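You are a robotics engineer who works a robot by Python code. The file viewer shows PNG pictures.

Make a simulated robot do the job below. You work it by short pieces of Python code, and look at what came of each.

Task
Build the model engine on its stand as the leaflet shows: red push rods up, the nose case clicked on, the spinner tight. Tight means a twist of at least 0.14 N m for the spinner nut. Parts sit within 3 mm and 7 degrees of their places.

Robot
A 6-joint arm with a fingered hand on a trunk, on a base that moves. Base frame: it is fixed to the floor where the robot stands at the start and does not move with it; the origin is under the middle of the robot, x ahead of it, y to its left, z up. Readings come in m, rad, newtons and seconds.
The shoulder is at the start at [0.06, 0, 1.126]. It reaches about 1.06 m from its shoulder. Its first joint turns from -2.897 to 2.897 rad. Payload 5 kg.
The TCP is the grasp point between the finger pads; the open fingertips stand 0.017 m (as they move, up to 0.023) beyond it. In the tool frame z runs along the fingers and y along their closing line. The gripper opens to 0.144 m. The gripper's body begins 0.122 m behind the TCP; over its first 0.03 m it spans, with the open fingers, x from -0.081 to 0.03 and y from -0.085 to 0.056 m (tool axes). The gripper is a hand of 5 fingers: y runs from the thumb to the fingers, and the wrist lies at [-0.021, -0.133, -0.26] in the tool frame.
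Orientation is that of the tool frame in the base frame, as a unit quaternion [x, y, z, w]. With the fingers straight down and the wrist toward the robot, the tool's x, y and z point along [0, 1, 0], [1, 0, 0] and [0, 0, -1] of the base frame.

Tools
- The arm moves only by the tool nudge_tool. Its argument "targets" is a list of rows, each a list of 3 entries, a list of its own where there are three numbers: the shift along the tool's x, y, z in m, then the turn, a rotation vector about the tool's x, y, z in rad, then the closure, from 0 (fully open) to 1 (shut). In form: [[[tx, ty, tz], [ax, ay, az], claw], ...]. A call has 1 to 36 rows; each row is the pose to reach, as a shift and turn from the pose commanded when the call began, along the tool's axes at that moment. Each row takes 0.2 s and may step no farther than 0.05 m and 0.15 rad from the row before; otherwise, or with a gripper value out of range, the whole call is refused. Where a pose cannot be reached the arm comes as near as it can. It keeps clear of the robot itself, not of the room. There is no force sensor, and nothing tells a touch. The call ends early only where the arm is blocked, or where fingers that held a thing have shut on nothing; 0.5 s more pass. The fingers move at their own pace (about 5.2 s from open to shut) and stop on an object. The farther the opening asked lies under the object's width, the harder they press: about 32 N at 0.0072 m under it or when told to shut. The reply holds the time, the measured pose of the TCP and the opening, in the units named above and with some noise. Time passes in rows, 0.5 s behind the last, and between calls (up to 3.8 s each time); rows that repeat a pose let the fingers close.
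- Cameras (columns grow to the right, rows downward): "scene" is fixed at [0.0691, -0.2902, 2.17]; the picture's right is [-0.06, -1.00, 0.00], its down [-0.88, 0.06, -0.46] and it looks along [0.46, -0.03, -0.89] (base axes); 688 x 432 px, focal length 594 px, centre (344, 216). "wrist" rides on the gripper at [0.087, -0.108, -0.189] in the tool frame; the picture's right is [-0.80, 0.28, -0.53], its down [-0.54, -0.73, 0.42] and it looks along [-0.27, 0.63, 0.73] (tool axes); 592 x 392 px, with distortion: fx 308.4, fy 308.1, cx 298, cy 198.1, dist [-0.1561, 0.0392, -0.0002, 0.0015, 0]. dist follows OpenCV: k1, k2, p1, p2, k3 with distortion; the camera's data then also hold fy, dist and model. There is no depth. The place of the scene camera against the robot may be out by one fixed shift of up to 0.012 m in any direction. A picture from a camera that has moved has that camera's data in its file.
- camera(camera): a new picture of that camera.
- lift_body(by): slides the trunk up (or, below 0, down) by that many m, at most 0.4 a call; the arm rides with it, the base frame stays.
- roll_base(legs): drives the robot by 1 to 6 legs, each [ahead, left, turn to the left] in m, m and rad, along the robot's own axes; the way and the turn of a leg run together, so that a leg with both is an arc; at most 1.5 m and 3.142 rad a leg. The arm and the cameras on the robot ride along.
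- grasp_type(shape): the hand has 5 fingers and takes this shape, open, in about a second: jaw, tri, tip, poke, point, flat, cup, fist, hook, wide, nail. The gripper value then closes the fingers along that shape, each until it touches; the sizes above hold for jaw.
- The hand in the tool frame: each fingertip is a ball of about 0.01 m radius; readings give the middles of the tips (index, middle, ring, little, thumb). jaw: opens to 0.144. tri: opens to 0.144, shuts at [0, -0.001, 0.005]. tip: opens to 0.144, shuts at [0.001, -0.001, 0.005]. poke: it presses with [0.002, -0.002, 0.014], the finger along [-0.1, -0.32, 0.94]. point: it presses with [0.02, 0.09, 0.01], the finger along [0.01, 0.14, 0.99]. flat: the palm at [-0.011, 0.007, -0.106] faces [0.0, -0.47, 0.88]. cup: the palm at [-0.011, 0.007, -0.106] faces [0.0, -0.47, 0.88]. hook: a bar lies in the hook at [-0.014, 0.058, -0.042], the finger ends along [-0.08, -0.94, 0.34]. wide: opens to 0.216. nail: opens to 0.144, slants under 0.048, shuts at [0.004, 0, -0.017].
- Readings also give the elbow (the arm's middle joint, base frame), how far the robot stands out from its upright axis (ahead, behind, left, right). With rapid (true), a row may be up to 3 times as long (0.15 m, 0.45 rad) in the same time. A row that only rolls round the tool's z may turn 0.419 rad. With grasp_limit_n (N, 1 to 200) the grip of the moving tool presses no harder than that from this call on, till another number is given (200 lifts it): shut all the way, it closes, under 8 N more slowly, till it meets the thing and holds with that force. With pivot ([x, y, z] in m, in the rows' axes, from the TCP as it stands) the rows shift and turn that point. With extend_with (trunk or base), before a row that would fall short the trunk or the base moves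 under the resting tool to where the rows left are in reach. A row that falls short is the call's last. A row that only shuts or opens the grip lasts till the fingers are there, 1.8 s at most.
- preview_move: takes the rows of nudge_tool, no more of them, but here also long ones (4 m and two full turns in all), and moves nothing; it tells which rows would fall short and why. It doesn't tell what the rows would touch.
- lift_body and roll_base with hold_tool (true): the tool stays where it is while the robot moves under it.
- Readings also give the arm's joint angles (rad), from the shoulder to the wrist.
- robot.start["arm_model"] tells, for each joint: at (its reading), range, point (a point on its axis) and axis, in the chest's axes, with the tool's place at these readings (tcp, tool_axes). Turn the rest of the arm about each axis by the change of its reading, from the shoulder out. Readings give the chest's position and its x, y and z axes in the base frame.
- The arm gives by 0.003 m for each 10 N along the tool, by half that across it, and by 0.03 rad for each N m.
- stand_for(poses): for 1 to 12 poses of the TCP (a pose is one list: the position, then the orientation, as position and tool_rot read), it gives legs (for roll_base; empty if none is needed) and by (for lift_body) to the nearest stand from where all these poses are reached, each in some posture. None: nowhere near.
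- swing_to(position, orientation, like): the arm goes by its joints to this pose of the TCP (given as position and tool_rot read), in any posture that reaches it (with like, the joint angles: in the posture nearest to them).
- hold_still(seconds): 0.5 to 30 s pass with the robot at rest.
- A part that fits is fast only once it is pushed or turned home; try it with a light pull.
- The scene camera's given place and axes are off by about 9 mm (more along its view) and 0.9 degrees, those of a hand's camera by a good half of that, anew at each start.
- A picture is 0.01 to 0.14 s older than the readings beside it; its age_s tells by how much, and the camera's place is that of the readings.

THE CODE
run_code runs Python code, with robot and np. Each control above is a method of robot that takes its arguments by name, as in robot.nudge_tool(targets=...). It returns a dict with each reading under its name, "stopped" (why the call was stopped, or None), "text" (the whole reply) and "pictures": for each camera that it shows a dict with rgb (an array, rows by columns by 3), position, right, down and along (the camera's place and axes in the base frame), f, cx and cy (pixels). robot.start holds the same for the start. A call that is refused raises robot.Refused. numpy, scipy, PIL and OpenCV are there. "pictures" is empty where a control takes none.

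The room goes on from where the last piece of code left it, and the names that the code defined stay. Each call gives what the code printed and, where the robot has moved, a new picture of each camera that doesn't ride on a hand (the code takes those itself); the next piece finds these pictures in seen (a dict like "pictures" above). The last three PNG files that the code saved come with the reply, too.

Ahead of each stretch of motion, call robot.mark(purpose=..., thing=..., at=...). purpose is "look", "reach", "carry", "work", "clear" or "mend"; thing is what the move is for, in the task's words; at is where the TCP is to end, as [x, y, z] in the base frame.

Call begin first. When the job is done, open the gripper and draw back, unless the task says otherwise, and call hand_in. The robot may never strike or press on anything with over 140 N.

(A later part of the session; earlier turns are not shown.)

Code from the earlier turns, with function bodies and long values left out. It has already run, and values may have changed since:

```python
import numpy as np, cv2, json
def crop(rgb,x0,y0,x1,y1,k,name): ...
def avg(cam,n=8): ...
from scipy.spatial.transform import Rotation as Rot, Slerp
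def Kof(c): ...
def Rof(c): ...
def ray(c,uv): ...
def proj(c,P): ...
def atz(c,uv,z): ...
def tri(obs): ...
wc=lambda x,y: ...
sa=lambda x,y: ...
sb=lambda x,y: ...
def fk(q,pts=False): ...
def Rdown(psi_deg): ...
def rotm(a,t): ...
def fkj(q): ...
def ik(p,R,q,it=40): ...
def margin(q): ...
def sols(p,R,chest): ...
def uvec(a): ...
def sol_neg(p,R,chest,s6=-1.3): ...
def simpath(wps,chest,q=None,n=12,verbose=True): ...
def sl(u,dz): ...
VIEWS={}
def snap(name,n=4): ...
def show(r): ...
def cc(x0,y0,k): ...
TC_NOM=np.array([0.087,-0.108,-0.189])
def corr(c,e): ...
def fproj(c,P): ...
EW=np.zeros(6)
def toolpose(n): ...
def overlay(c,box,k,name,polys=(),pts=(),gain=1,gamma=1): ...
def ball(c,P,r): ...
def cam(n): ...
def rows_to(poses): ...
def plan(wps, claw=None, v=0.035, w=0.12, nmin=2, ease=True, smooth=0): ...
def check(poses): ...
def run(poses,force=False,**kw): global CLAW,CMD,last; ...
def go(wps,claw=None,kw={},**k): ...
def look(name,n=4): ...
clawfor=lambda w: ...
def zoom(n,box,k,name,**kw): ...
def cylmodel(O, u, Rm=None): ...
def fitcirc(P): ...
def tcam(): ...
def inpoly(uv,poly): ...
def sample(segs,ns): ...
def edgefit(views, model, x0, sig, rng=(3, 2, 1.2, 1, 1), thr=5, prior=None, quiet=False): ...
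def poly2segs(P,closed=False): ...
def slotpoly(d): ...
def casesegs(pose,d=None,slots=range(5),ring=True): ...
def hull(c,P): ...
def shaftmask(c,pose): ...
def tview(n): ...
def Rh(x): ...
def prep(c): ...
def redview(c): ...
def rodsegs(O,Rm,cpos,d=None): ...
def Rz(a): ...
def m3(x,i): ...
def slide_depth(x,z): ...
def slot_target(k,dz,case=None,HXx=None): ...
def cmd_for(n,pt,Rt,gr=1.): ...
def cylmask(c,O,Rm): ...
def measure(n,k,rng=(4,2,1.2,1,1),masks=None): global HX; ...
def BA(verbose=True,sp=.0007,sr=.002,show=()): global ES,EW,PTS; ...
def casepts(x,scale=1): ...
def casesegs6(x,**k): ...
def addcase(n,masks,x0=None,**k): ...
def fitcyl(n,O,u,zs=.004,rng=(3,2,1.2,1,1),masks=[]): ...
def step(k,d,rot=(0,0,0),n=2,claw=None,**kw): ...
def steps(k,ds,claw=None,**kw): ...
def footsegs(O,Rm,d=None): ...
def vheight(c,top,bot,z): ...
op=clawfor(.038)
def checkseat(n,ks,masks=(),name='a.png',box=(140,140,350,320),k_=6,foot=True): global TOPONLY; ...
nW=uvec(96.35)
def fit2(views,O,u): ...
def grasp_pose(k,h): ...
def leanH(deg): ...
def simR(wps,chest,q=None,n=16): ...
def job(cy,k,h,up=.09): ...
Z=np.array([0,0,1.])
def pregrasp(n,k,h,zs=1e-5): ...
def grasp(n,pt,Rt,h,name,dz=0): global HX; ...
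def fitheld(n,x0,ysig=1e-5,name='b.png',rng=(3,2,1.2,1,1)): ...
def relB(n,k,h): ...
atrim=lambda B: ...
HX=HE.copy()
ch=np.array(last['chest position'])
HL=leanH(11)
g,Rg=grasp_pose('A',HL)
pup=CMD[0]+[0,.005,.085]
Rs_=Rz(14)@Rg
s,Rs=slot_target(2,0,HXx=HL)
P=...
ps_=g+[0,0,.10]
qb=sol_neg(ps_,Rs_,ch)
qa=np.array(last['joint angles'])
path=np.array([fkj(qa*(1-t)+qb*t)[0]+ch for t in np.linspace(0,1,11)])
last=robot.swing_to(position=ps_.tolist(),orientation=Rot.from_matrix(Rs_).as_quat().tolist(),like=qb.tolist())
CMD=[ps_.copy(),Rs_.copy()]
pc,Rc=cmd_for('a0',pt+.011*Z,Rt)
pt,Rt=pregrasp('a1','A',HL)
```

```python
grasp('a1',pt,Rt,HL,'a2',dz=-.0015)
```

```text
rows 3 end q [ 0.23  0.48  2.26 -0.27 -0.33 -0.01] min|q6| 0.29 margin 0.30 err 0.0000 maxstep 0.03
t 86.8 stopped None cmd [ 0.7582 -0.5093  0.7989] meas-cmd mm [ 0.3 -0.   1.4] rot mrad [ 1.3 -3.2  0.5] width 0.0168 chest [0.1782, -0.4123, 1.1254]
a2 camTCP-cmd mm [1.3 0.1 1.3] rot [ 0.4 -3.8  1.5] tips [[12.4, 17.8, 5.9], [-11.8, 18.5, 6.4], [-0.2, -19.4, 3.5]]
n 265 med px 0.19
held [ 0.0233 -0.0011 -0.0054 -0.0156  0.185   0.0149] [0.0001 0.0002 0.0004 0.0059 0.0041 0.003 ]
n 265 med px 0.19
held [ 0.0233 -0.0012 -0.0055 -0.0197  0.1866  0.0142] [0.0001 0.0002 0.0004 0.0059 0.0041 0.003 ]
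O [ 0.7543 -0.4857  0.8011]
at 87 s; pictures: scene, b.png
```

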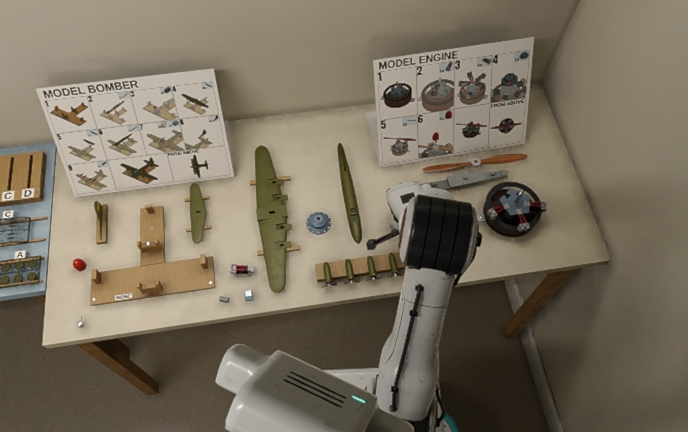

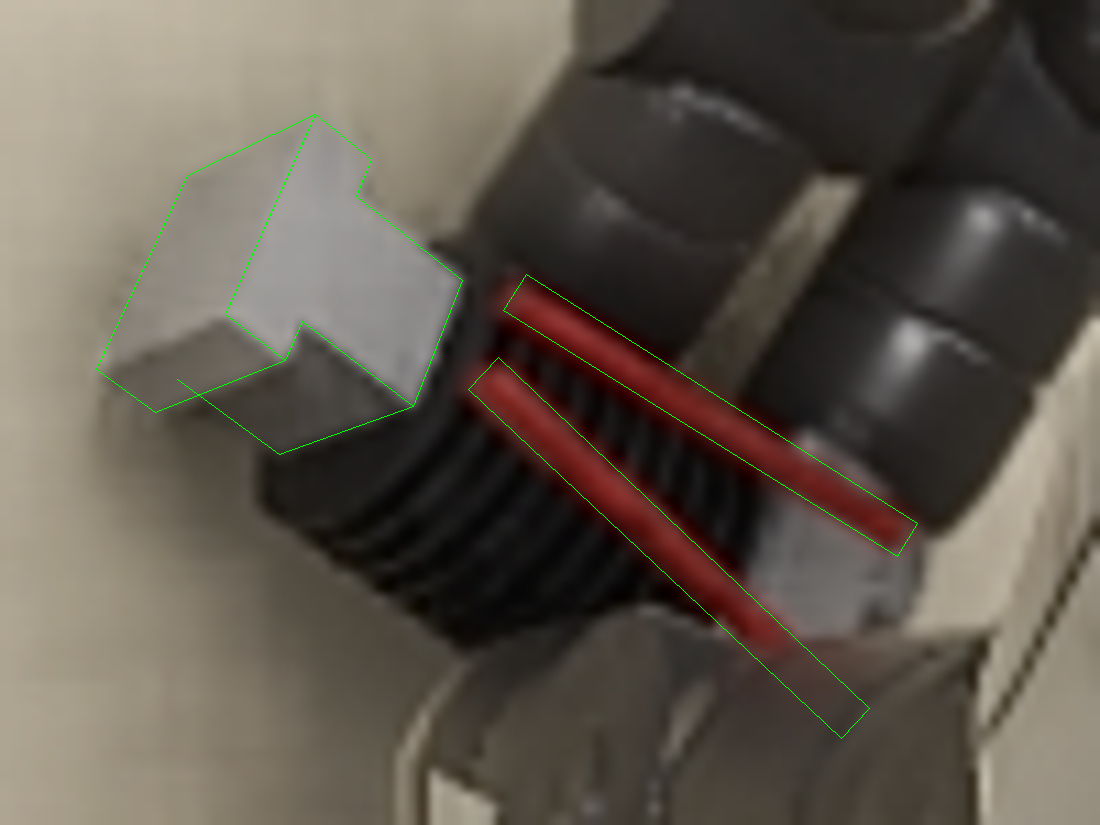

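```python
pt,Rt=slot_target(2,.005); robot.mark(purpose='carry',thing='fourth cylinder',at=(pt-.0195*Z).tolist())
pc=pt-[.0015,0,0]
P=plan([(CMD[0]+.03*Z,Rz(3)@CMD[1]),([.78,-.54,.89],Rz(20)@CMD[1]),([.84,-.72,.93],Rz(40)@CMD[1]),(pc+[0,0,.06],Rt),(pc+.012*Z,Rt)],smooth=1.2,v=.035)
P+=[(pc+.006*Z,Rt,1.),(pc+.002*Z,Rt,1.),(pc,Rt,1.)]
print('wrist-wall min',min((p+R@[-.0213,-.1333,-.26])@nW for p,R,_ in P))
run(P); print(last['stands out']); look('a3',8); x,B=measure('a3',2); HE=HX.copy()
```

```text
wrist-wall min -1.0036732830366824
rows 19 end q [ 0.79  1.1   0.89 -1.97 -1.51  1.42] min|q6| 0.27 margin 0.30 err 0.0001 maxstep 0.57
t 91.9 stopped None cmd [ 0.841  -0.8208  0.8631] meas-cmd mm [0.9 0.9 0.8] rot mrad [ 0.4 -1.1 -1. ] width 0.016 chest [0.1784, -0.4131, 1.1257]
[0.736, 0.319, 0.319, 0.581]
a3 camTCP-cmd mm [-0.1  1.3 -0.5] rot [-0.7 -2.   1.6] tips [[12.4, 17.8, 5.9], [-13.6, 18.5, 5.7], [0.9, -19.9, 4.1]]
n 227 med px 0.11
held [ 0.0233 -0.0012 -0.0041 -0.0027  0.1735 -0.0055] [0.     0.     0.0001 0.0064 0.0038 0.0028]
n 575 med px 0.10
case [  0.7878  -0.792    0.8445 186.3915] d mm [-2.38  0.09 -0.52] [0.0227 0.0253 0.0515]
bar bottom vs slot (radial, tang, up) mm [0.67 1.86 3.52] rot deg [ 1.09 -0.87 -0.99]
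at 92 s; pictures: scene, a.png, b.png
```

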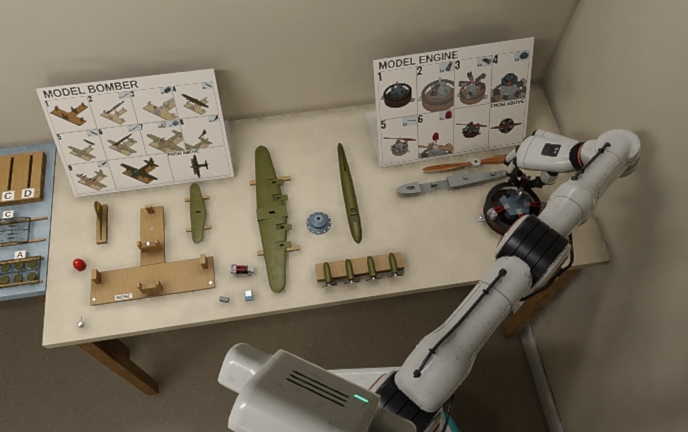

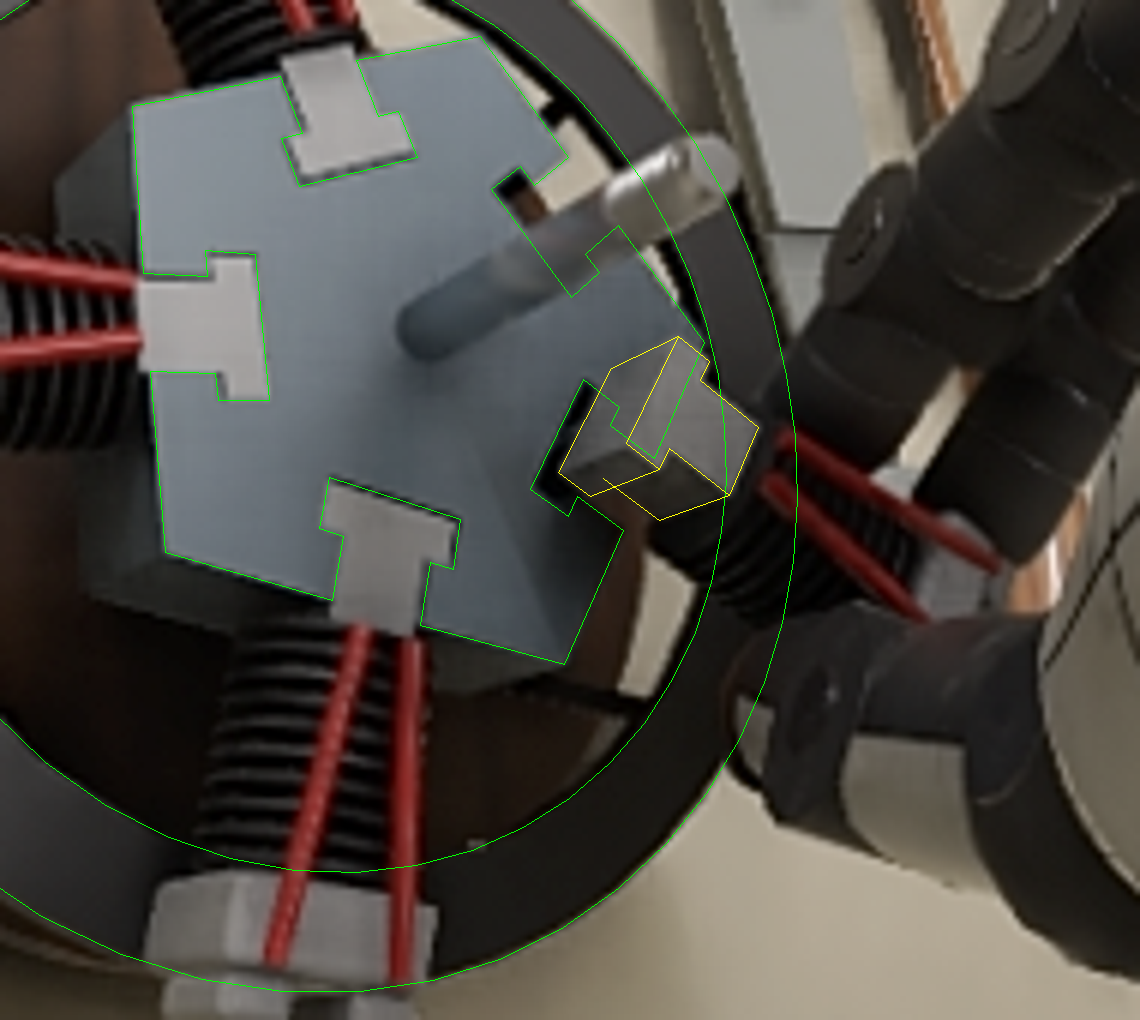

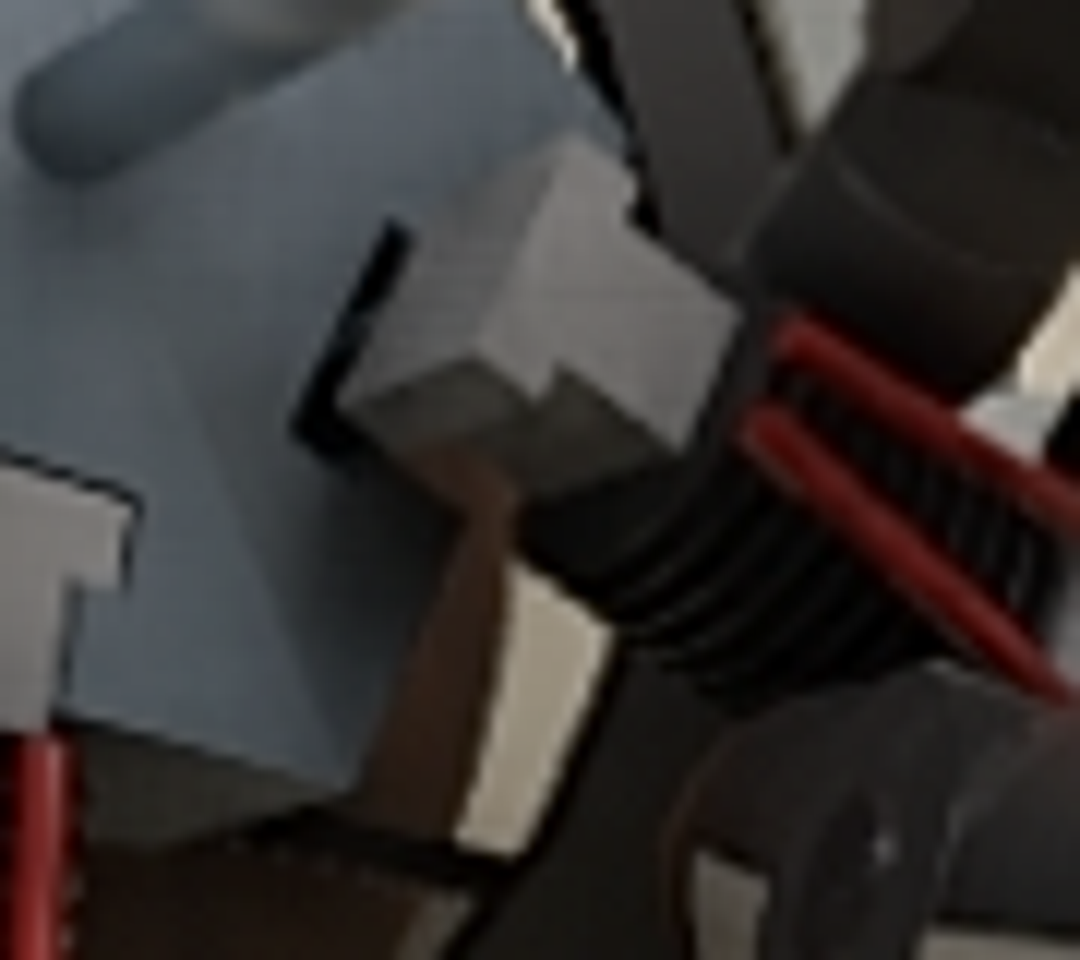

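```python
def atrim2(n,k):
    B=VIEWS[n]['B']; x=VIEWS[n]['case']; Rm=Rz(x[3]+72*k); v=Rm.T@(x[:3]+Rm@[.0237,0,0]-corr(VIEWS[n],EW)['position']); print('at rim',np.round((B-v*B[2]/v[2])[:2]*1e3,2))
step(2,[-.8,-1.8,-2.5],(-.6,0,.8))
look('a4',8); x,B=measure('a4',2); relB('a4',2,HE); atrim2('a4',2)
```

```text
rows 2 end q [ 0.79  1.1   0.89 -1.98 -1.51  1.41] min|q6| 1.50 margin 0.85 err 0.0000 maxstep 0.01
t 92.8 stopped None cmd [ 0.8397 -0.8214  0.8605] meas-cmd mm [0.3 1.  1.1] rot mrad [ 1.  -3.7 -5.1] width 0.0162 chest [0.1785, -0.4132, 1.1257]
a4 camTCP-cmd mm [ 0.   1.4 -0.2] rot [ 3.2 -5.  -2.9] tips [[12.4, 17.8, 5.9], [-13.6, 18.5, 5.7], [-0.1, -19.8, 4.1]]
n 218 med px 0.18
held [ 0.023  -0.0012 -0.0042 -0.0073  0.173   0.0014] [0.     0.     0.0001 0.0071 0.004  0.0029]
n 567 med px 0.10
case [  0.7878  -0.7931   0.8441 186.4132] d mm [-2.39 -0.98 -0.87] [0.0229 0.0239 0.0498]
bar bottom vs slot (radial, tang, up) mm [-0.43  1.22  1.76] rot deg [ 0.47 -0.93 -0.1 ]
with fixed grip [-0.66  1.37  1.62]
at rim [0.35 2.31]
at 93 s; pictures: scene, a.png, b.png
```

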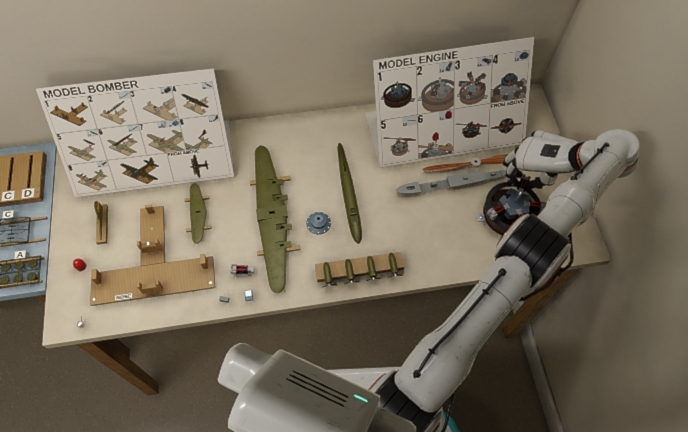

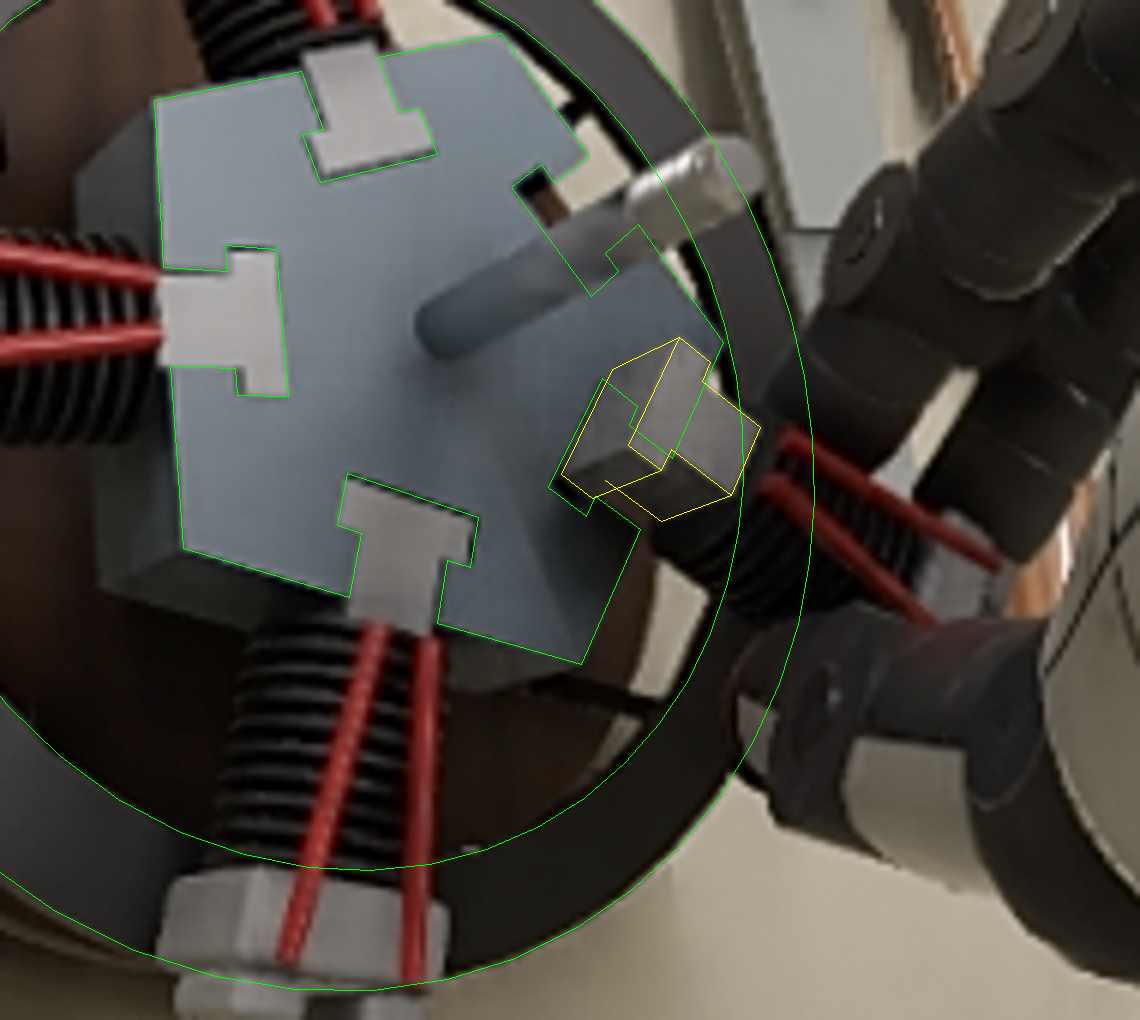

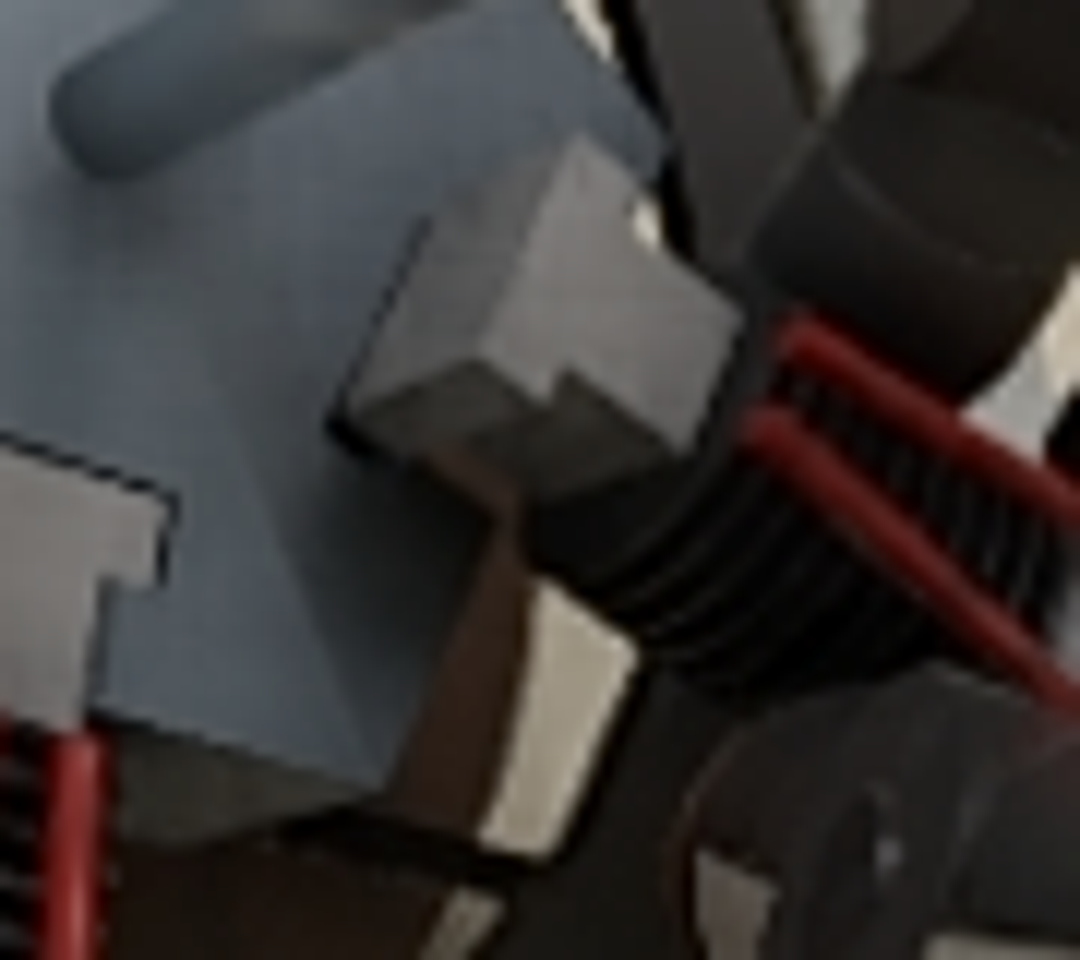

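```python
steps(2,[[.1,-1.2,-.5],[.1,-1.5,-1.3]])
look('a5',8); x,B=measure('a5',2); relB('a5',2,HE); atrim2('a5',2)
```

```text
rows 2 end q [ 0.79  1.1   0.89 -1.98 -1.51  1.41] min|q6| 1.50 margin 0.85 err 0.0001 maxstep 0.02
t 93.5 stopped None cmd [ 0.8391 -0.8227  0.8592] meas-cmd mm [0.1 0.  1. ] rot mrad [ 3.1 -4.2 -6.8] width 0.0162 chest [0.1785, -0.4131, 1.1257]
a5 camTCP-cmd mm [0.5 0.9 0.6] rot [ 4.4 -4.6 -3.2] tips [[12.4, 17.8, 5.9], [-13.6, 18.5, 5.7], [-0.1, -19.8, 4.1]]
n 223 med px 0.19
held [ 0.0231 -0.0012 -0.005  -0.0242  0.1872 -0.0053] [0.     0.     0.0001 0.0066 0.004  0.003 ]
n 569 med px 0.10
case [  0.7879  -0.7928   0.8454 186.4342] d mm [-2.32 -0.7   0.38] [0.0226 0.0246 0.0496]
bar bottom vs slot (radial, tang, up) mm [ 0.   -0.87  0.93] rot deg [-0.4  -0.06 -0.6 ]
with fixed grip [ 0.18 -0.57 -0.12]
at rim [ 0.41 -0.28]
at 94 s; pictures: scene, a.png, b.png
```

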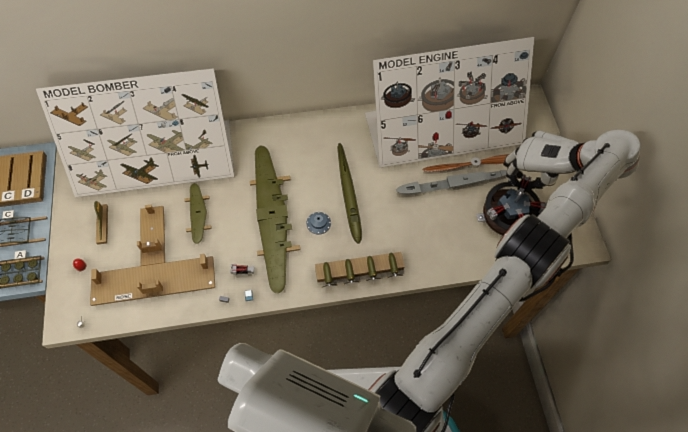

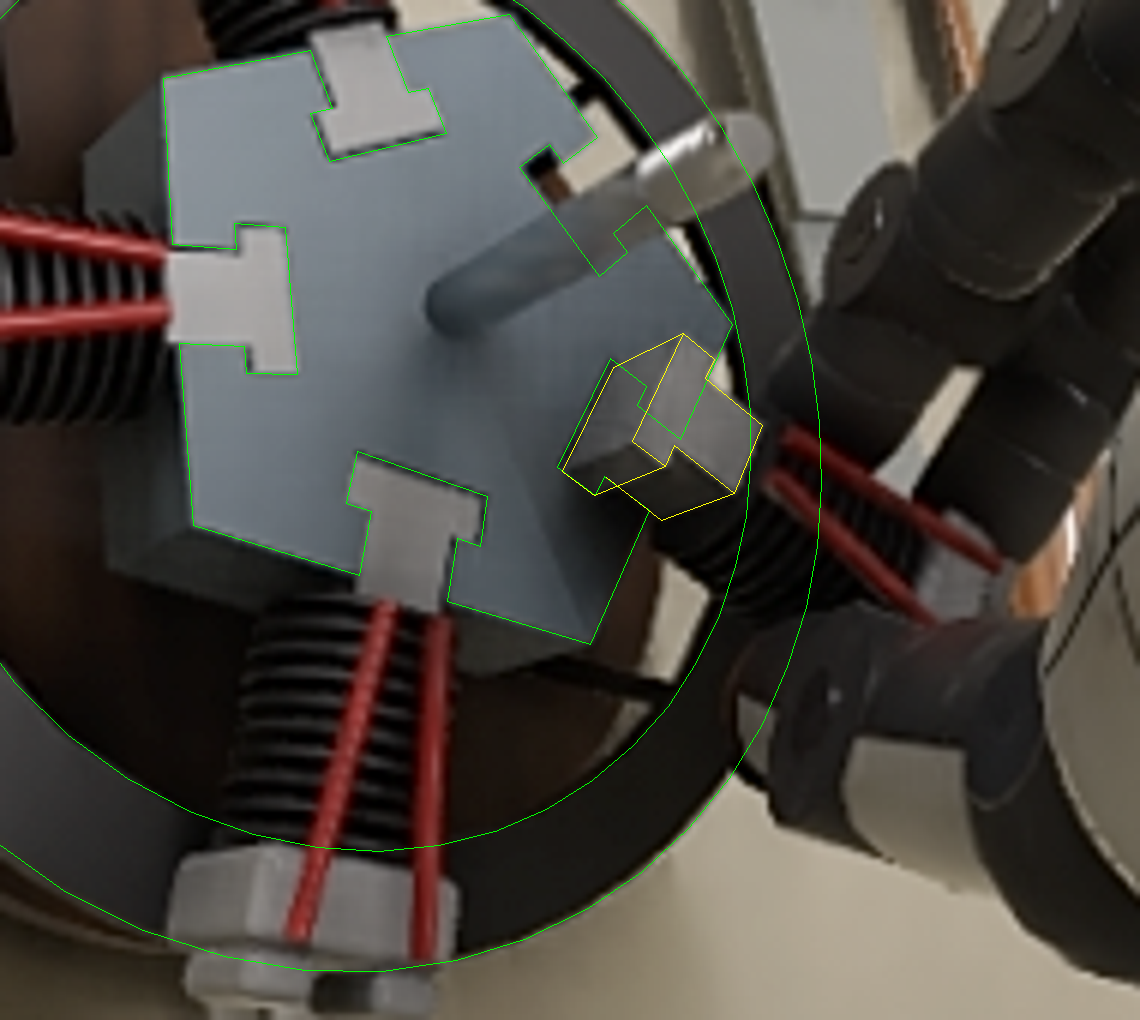

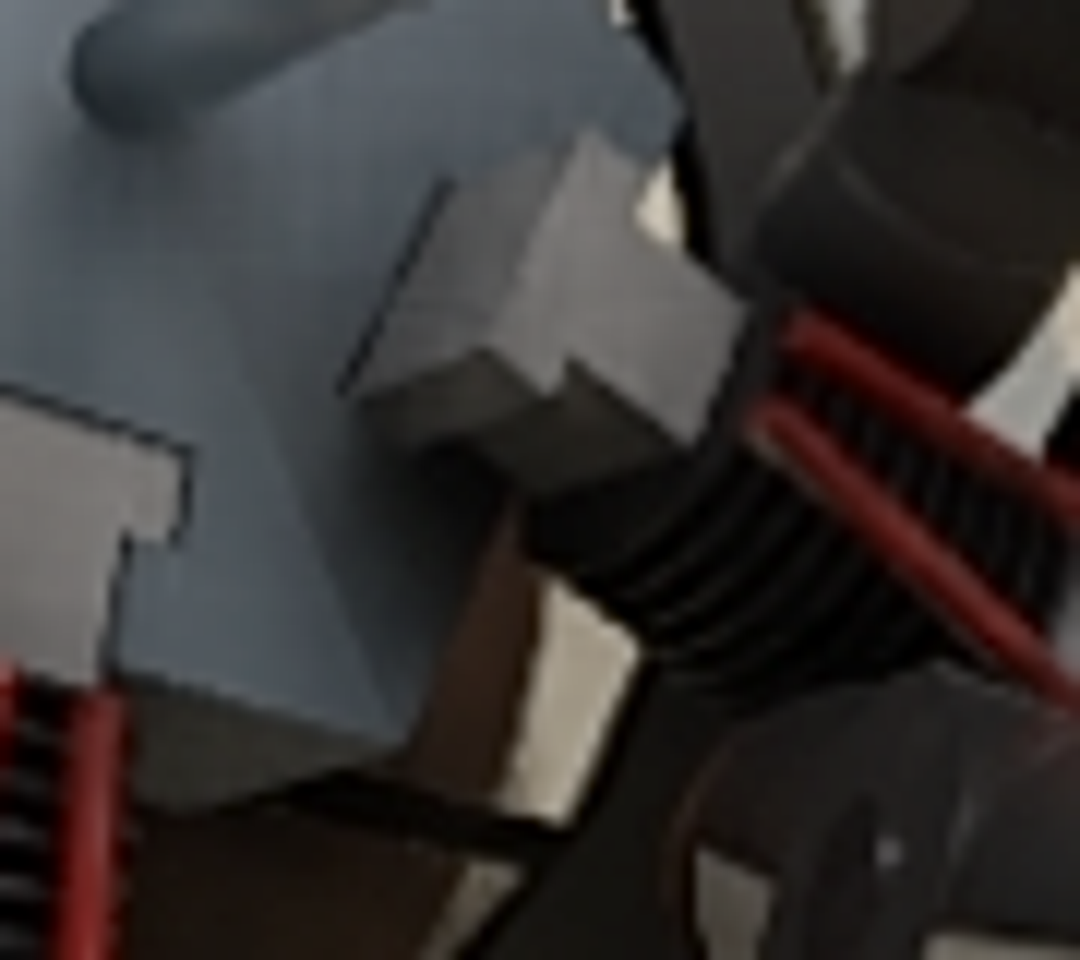

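```python
HE=HX.copy()
steps(2,[[-.4,.5,-.7],[-.6,.7,-1.8],[.2,.7,-1.8],[.9,.7,-1.7]])
TOPONLY=True
look('a6',8); x,B=measure('a6',2); relB('a6',2,HE); atrim2('a6',2)
```

```text
rows 4 end q [ 0.79  1.11  0.88 -1.98 -1.51  1.41] min|q6| 1.50 margin 0.85 err 0.0000 maxstep 0.01
t 94.8 stopped None cmd [ 0.8402 -0.8226  0.8575] meas-cmd mm [-0.1  0.9  2. ] rot mrad [ 4.3 -4.4  1.6] width 0.0165 chest [0.1785, -0.4131, 1.1257]
a6 camTCP-cmd mm [0.4 2.1 1.8] rot [ 5.4 -2.9  2.7] tips [[12.8, 18.8, 5.2], [-12.0, 19.3, 6.1], [-0.1, -19.8, 4.1]]
n 178 med px 0.19
held [ 0.023  -0.0012 -0.0052 -0.0279  0.1997  0.0019] [0.0001 0.     0.0001 0.0075 0.0046 0.0032]
n 569 med px 0.10
case [  0.7881  -0.7917   0.8457 186.3669] d mm [-2.09  0.37  0.66] [0.0227 0.0252 0.0493]
bar bottom vs slot (radial, tang, up) mm [ 0.36 -0.51  0.5 ] rot deg [-0.65  0.76  0.2 ]
with fixed grip [ 0.5  -0.37  0.18]
at rim [ 0.58 -0.19]
at 95 s; pictures: scene, a.png, b.png
```

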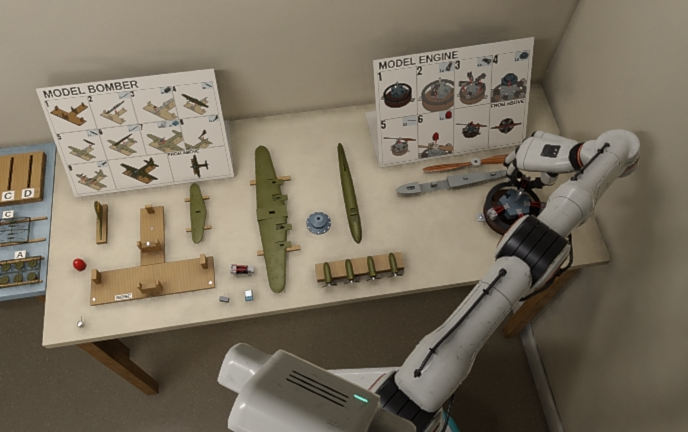

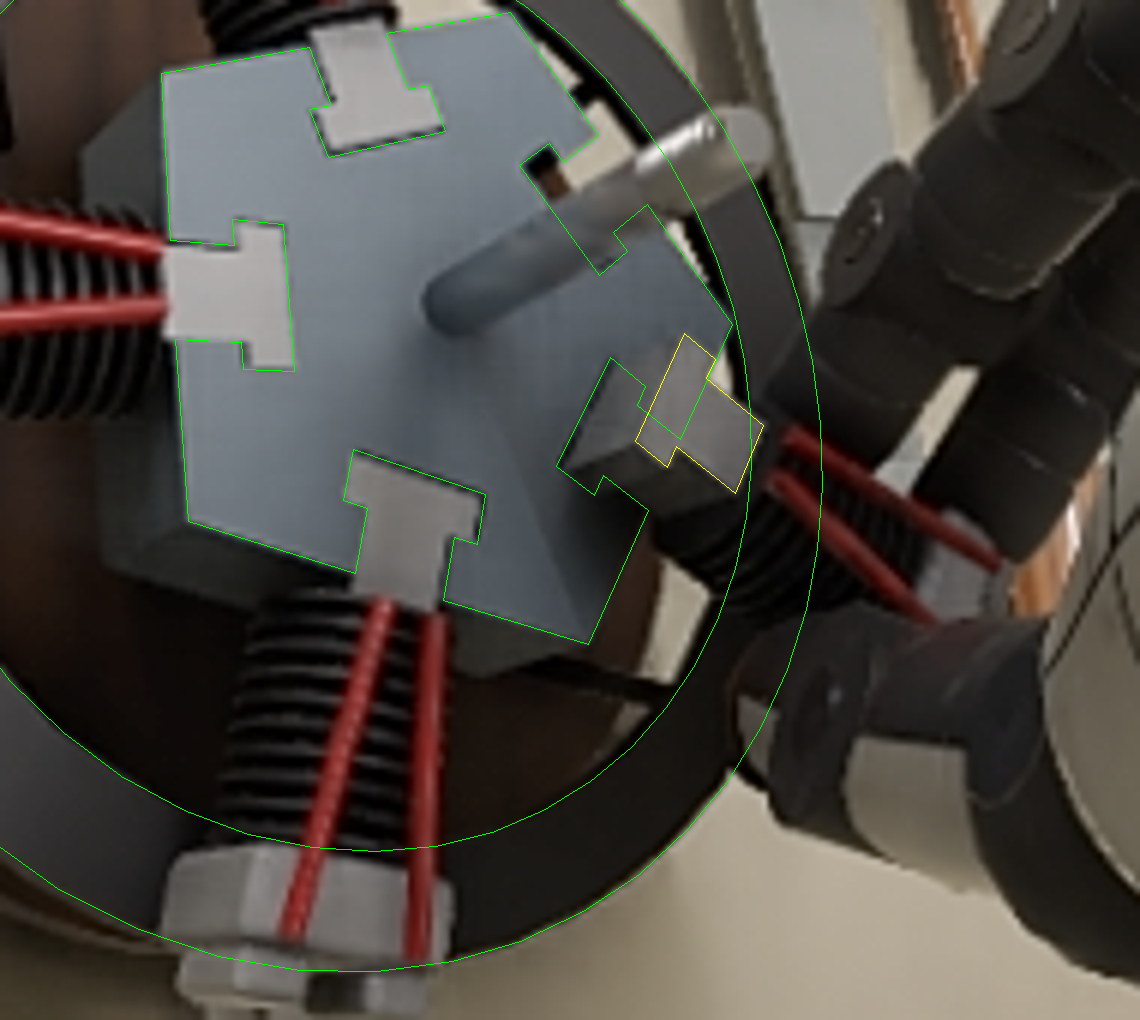

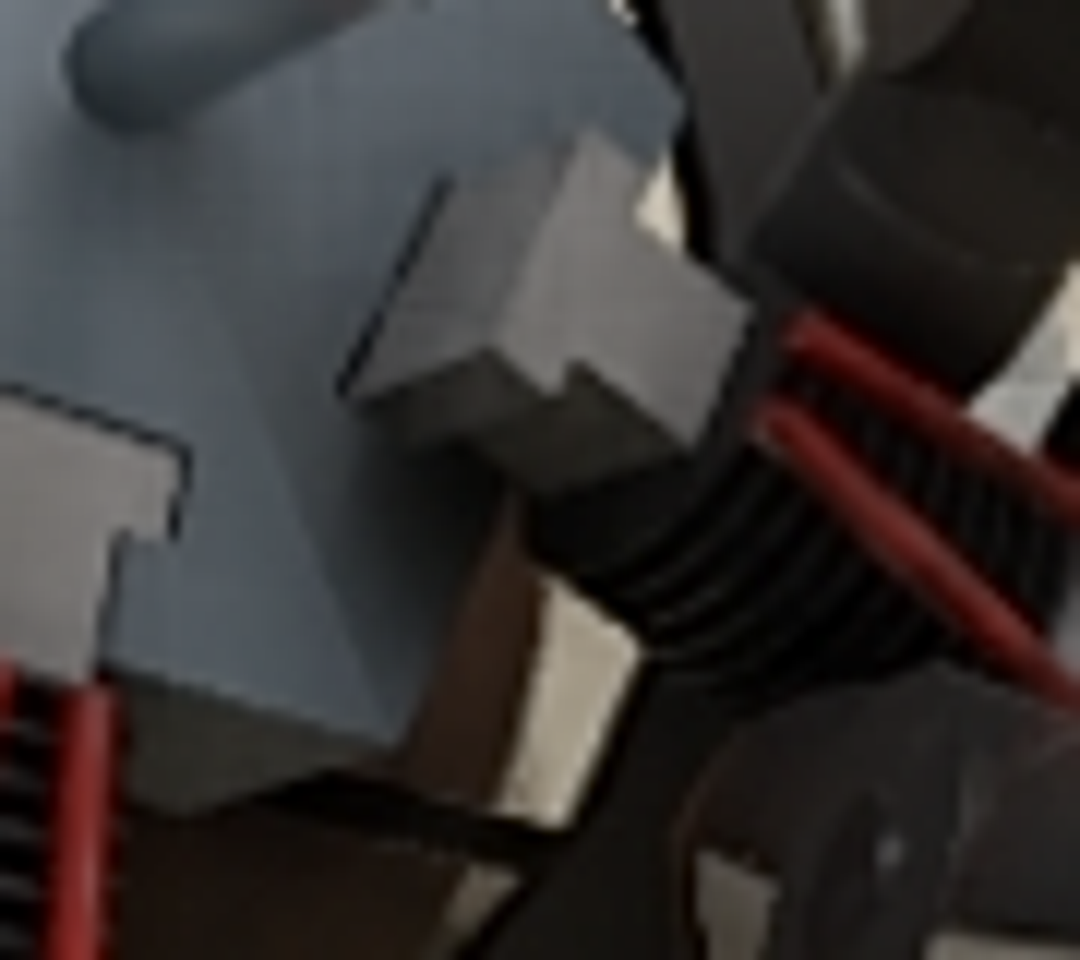

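```python
steps(2,[[-1.2,.2,0],[-2.0,.3,-.2],[-2.5,.3,-.3]])
look('a7',8); x,B=measure('a7',2); relB('a7',2,HE); atrim2('a7',2)
```

```text
rows 3 end q [ 0.79  1.1   0.9  -1.99 -1.5   1.4 ] min|q6| 1.50 margin 0.85 err 0.0000 maxstep 0.01
t 95.8 stopped None cmd [ 0.8382 -0.8211  0.8572] meas-cmd mm [1.3 0.6 0.9] rot mrad [ 4.3 -4.4  1.6] width 0.0162 chest [0.1785, -0.4131, 1.1257]
a7 camTCP-cmd mm [2.1 0.4 0.4] rot [ 4.6 -3.9  2.1] tips [[12.1, 18.2, 6.0], [-13.2, 19.0, 6.1], [-0.3, -19.6, 4.1]]
n 175 med px 0.19
held [ 0.0227 -0.0012 -0.0056 -0.0134  0.212   0.0066] [0.0001 0.     0.0001 0.0078 0.0042 0.0029]
n 552 med px 0.10
case [  0.7887  -0.7926   0.8446 186.3748] d mm [-1.5  -0.47 -0.38] [0.0224 0.025  0.0497]
bar bottom vs slot (radial, tang, up) mm [-0.6  -0.3   0.45] rot deg [0.14 1.39 0.51]
with fixed grip [-0.57 -0.27 -0.49]
at rim [-0.4  -0.01]
at 96 s; pictures: scene, a.png, b.png
```

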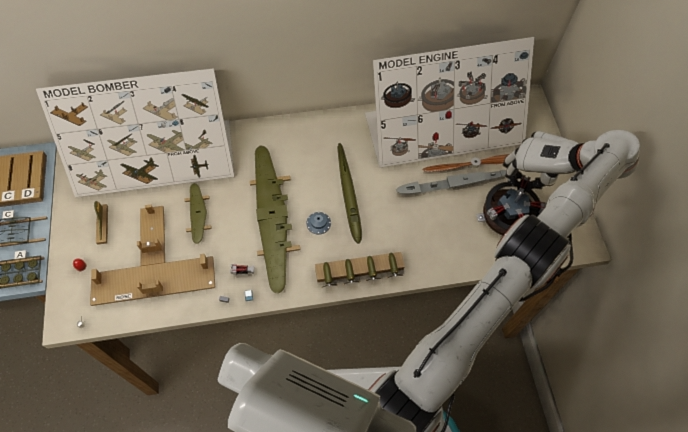

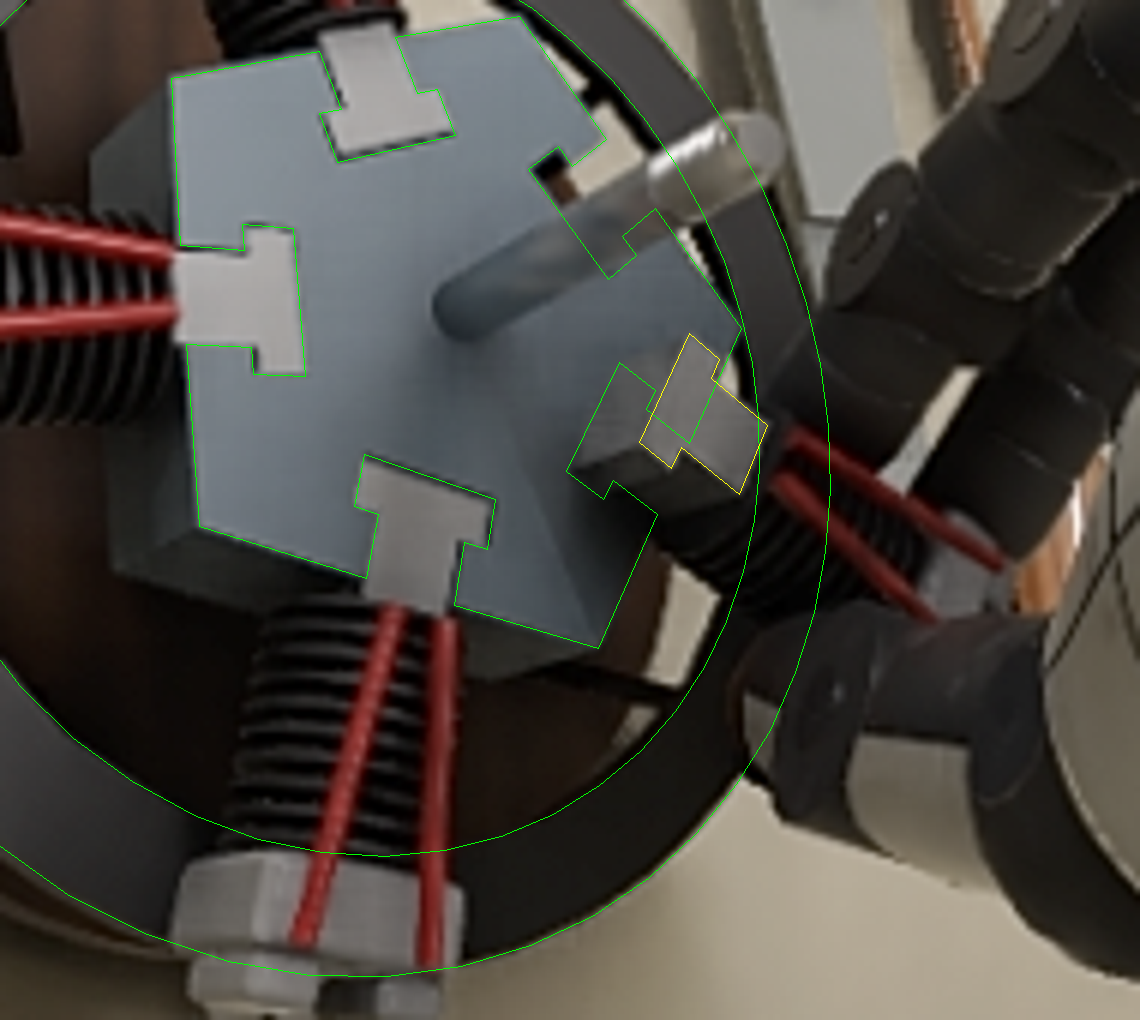

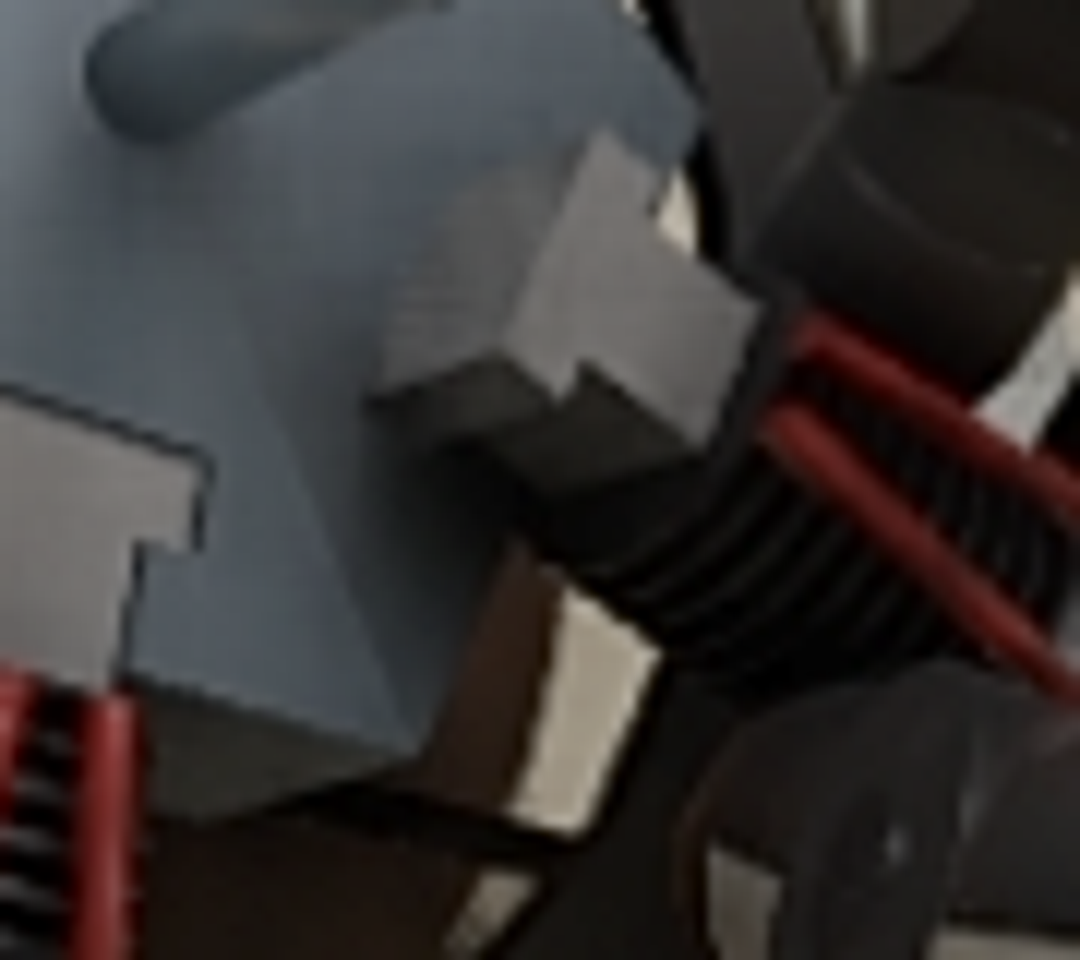

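```python
steps(2,[[.7,0,-.4],[1.3,0,-.8],[1.7,0,-1.2]])
look('a8',8); x,B=measure('a8',2); relB('a8',2,HE); atrim2('a8',2)
```

```text
rows 3 end q [ 0.79  1.11  0.89 -1.98 -1.5   1.4 ] min|q6| 1.50 margin 0.85 err 0.0000 maxstep 0.01
t 96.9 stopped None cmd [ 0.8397 -0.8219  0.856 ] meas-cmd mm [1.  0.4 0.8] rot mrad [ 4.3 -4.4  1.6] width 0.0159 chest [0.1785, -0.4131, 1.1257]
a8 camTCP-cmd mm [ 0.8 -0.4  0.2] rot [ 2.4 -4.   1.5] tips [[12.7, 18.9, 5.8], [-12.6, 18.6, 5.5], [-0.3, -19.6, 4.1]]
n 180 med px 0.17
held [ 0.0231 -0.0012 -0.0048 -0.0262  0.187   0.0024] [0.0001 0.     0.0001 0.0075 0.0043 0.0031]
n 543 med px 0.10
case [  0.7882  -0.794    0.8445 186.3454] d mm [-1.96 -1.89 -0.49] [0.0227 0.026  0.0509]
bar bottom vs slot (radial, tang, up) mm [ 0.1  -0.3  -1.97] rot deg [-0.67 -0.1   0.18]
with fixed grip [ 0.09 -0.18 -1.78]
at rim [-0.78 -1.57]
at 97 s; pictures: scene, a.png, b.png
```

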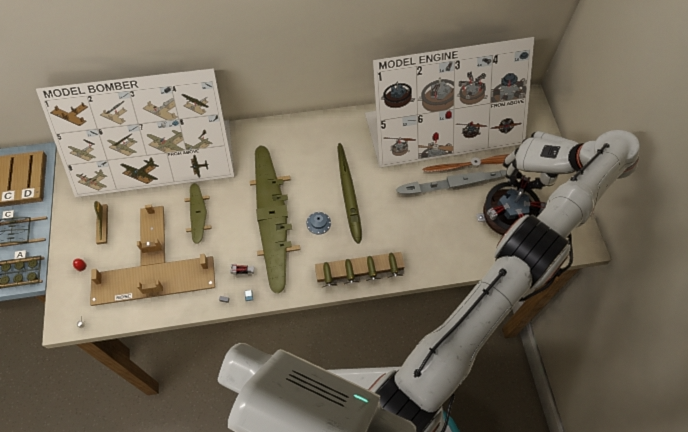

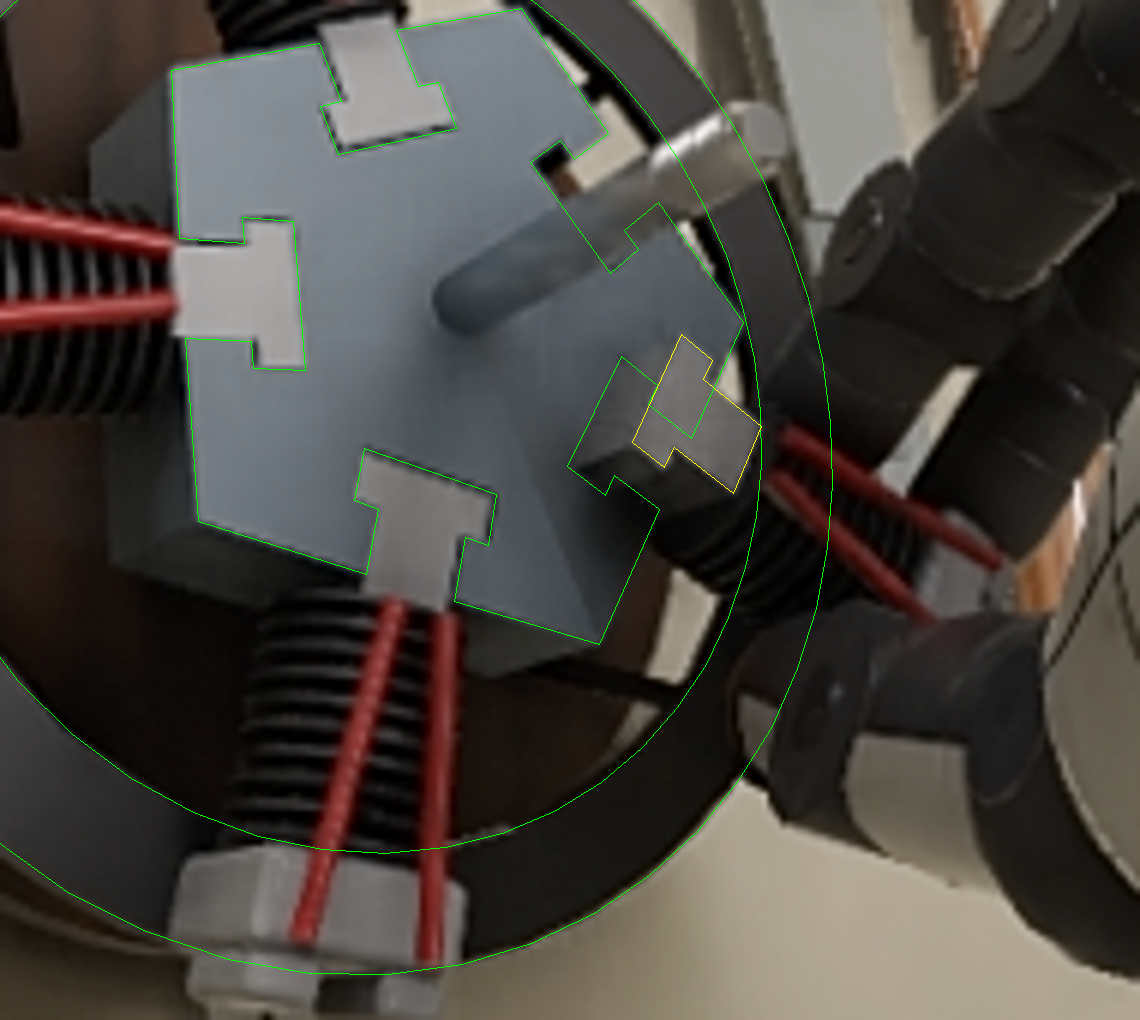

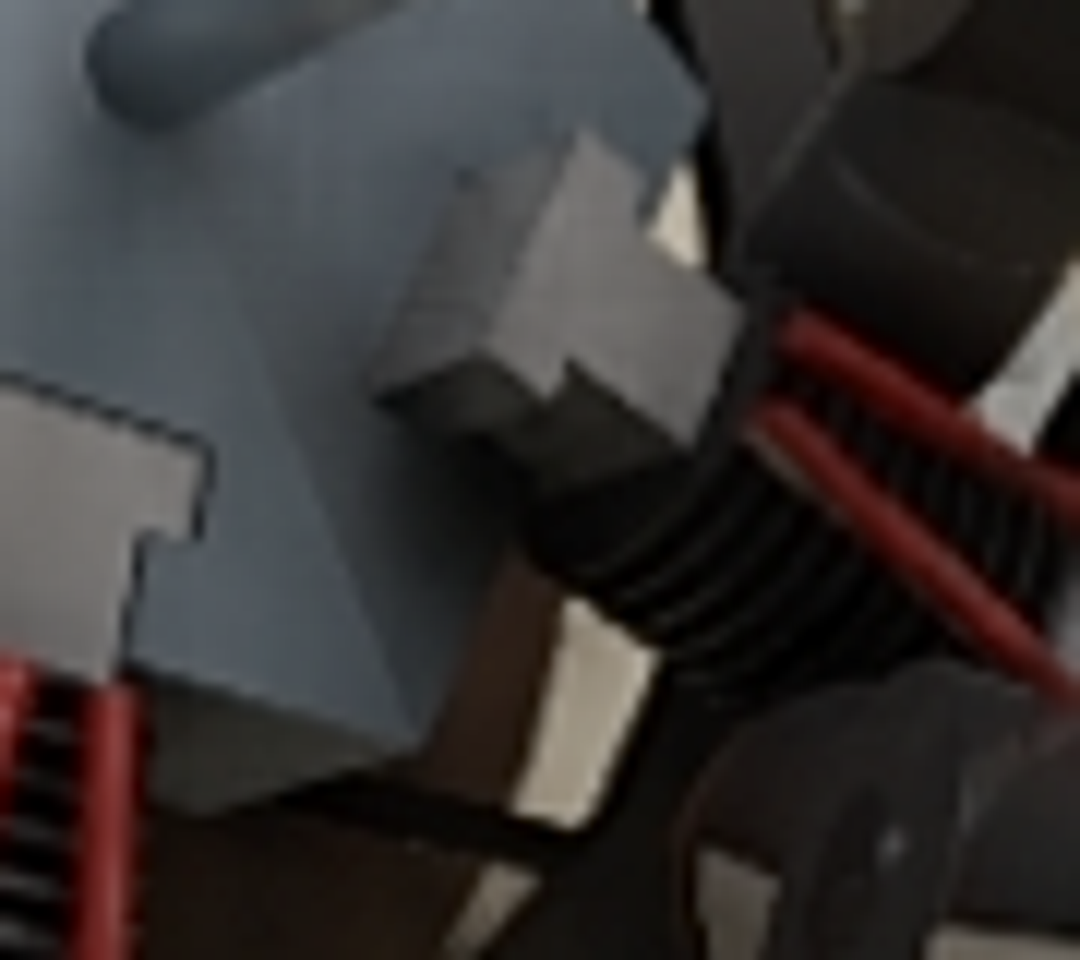

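```python
steps(2,[[0,0,-2],[0,0,-5],[0,0,-8],[0,0,-11],[0,0,-13.6]])
look('a9',8); x,B=measure('a9',2); relB('a9',2,HE)
```

```text
rows 5 end q [ 0.79  1.13  0.88 -1.99 -1.49  1.39] min|q6| 1.49 margin 0.85 err 0.0000 maxstep 0.01
t 98.4 stopped None cmd [ 0.8397 -0.8219  0.8424] meas-cmd mm [0.6 0.4 1.5] rot mrad [-2.5 -0.7 -3.6] width 0.0162 chest [0.1782, -0.4129, 1.1257]
a9 camTCP-cmd mm [1.2 0.6 0.3] rot [-0.2 -0.4 -1.6] tips [[12.7, 18.9, 5.8], [-12.6, 18.6, 5.5], [-0.3, -19.6, 4.1]]
n 171 med px 0.19
held [ 0.0231 -0.0012 -0.0051 -0.0263  0.1891  0.0035] [0.0001 0.     0.0001 0.0073 0.0045 0.0032]
n 539 med px 0.10
case [  0.7885  -0.7927   0.8437 186.2909] d mm [-1.74 -0.55 -1.35] [0.0211 0.0245 0.047 ]
bar bottom vs slot (radial, tang, up) mm [  0.3   -0.48 -14.31] rot deg [-0.92  0.12  0.12]
with fixed grip [  0.39  -0.33 -14.43]
at 98 s; pictures: scene, a.png, b.png
```

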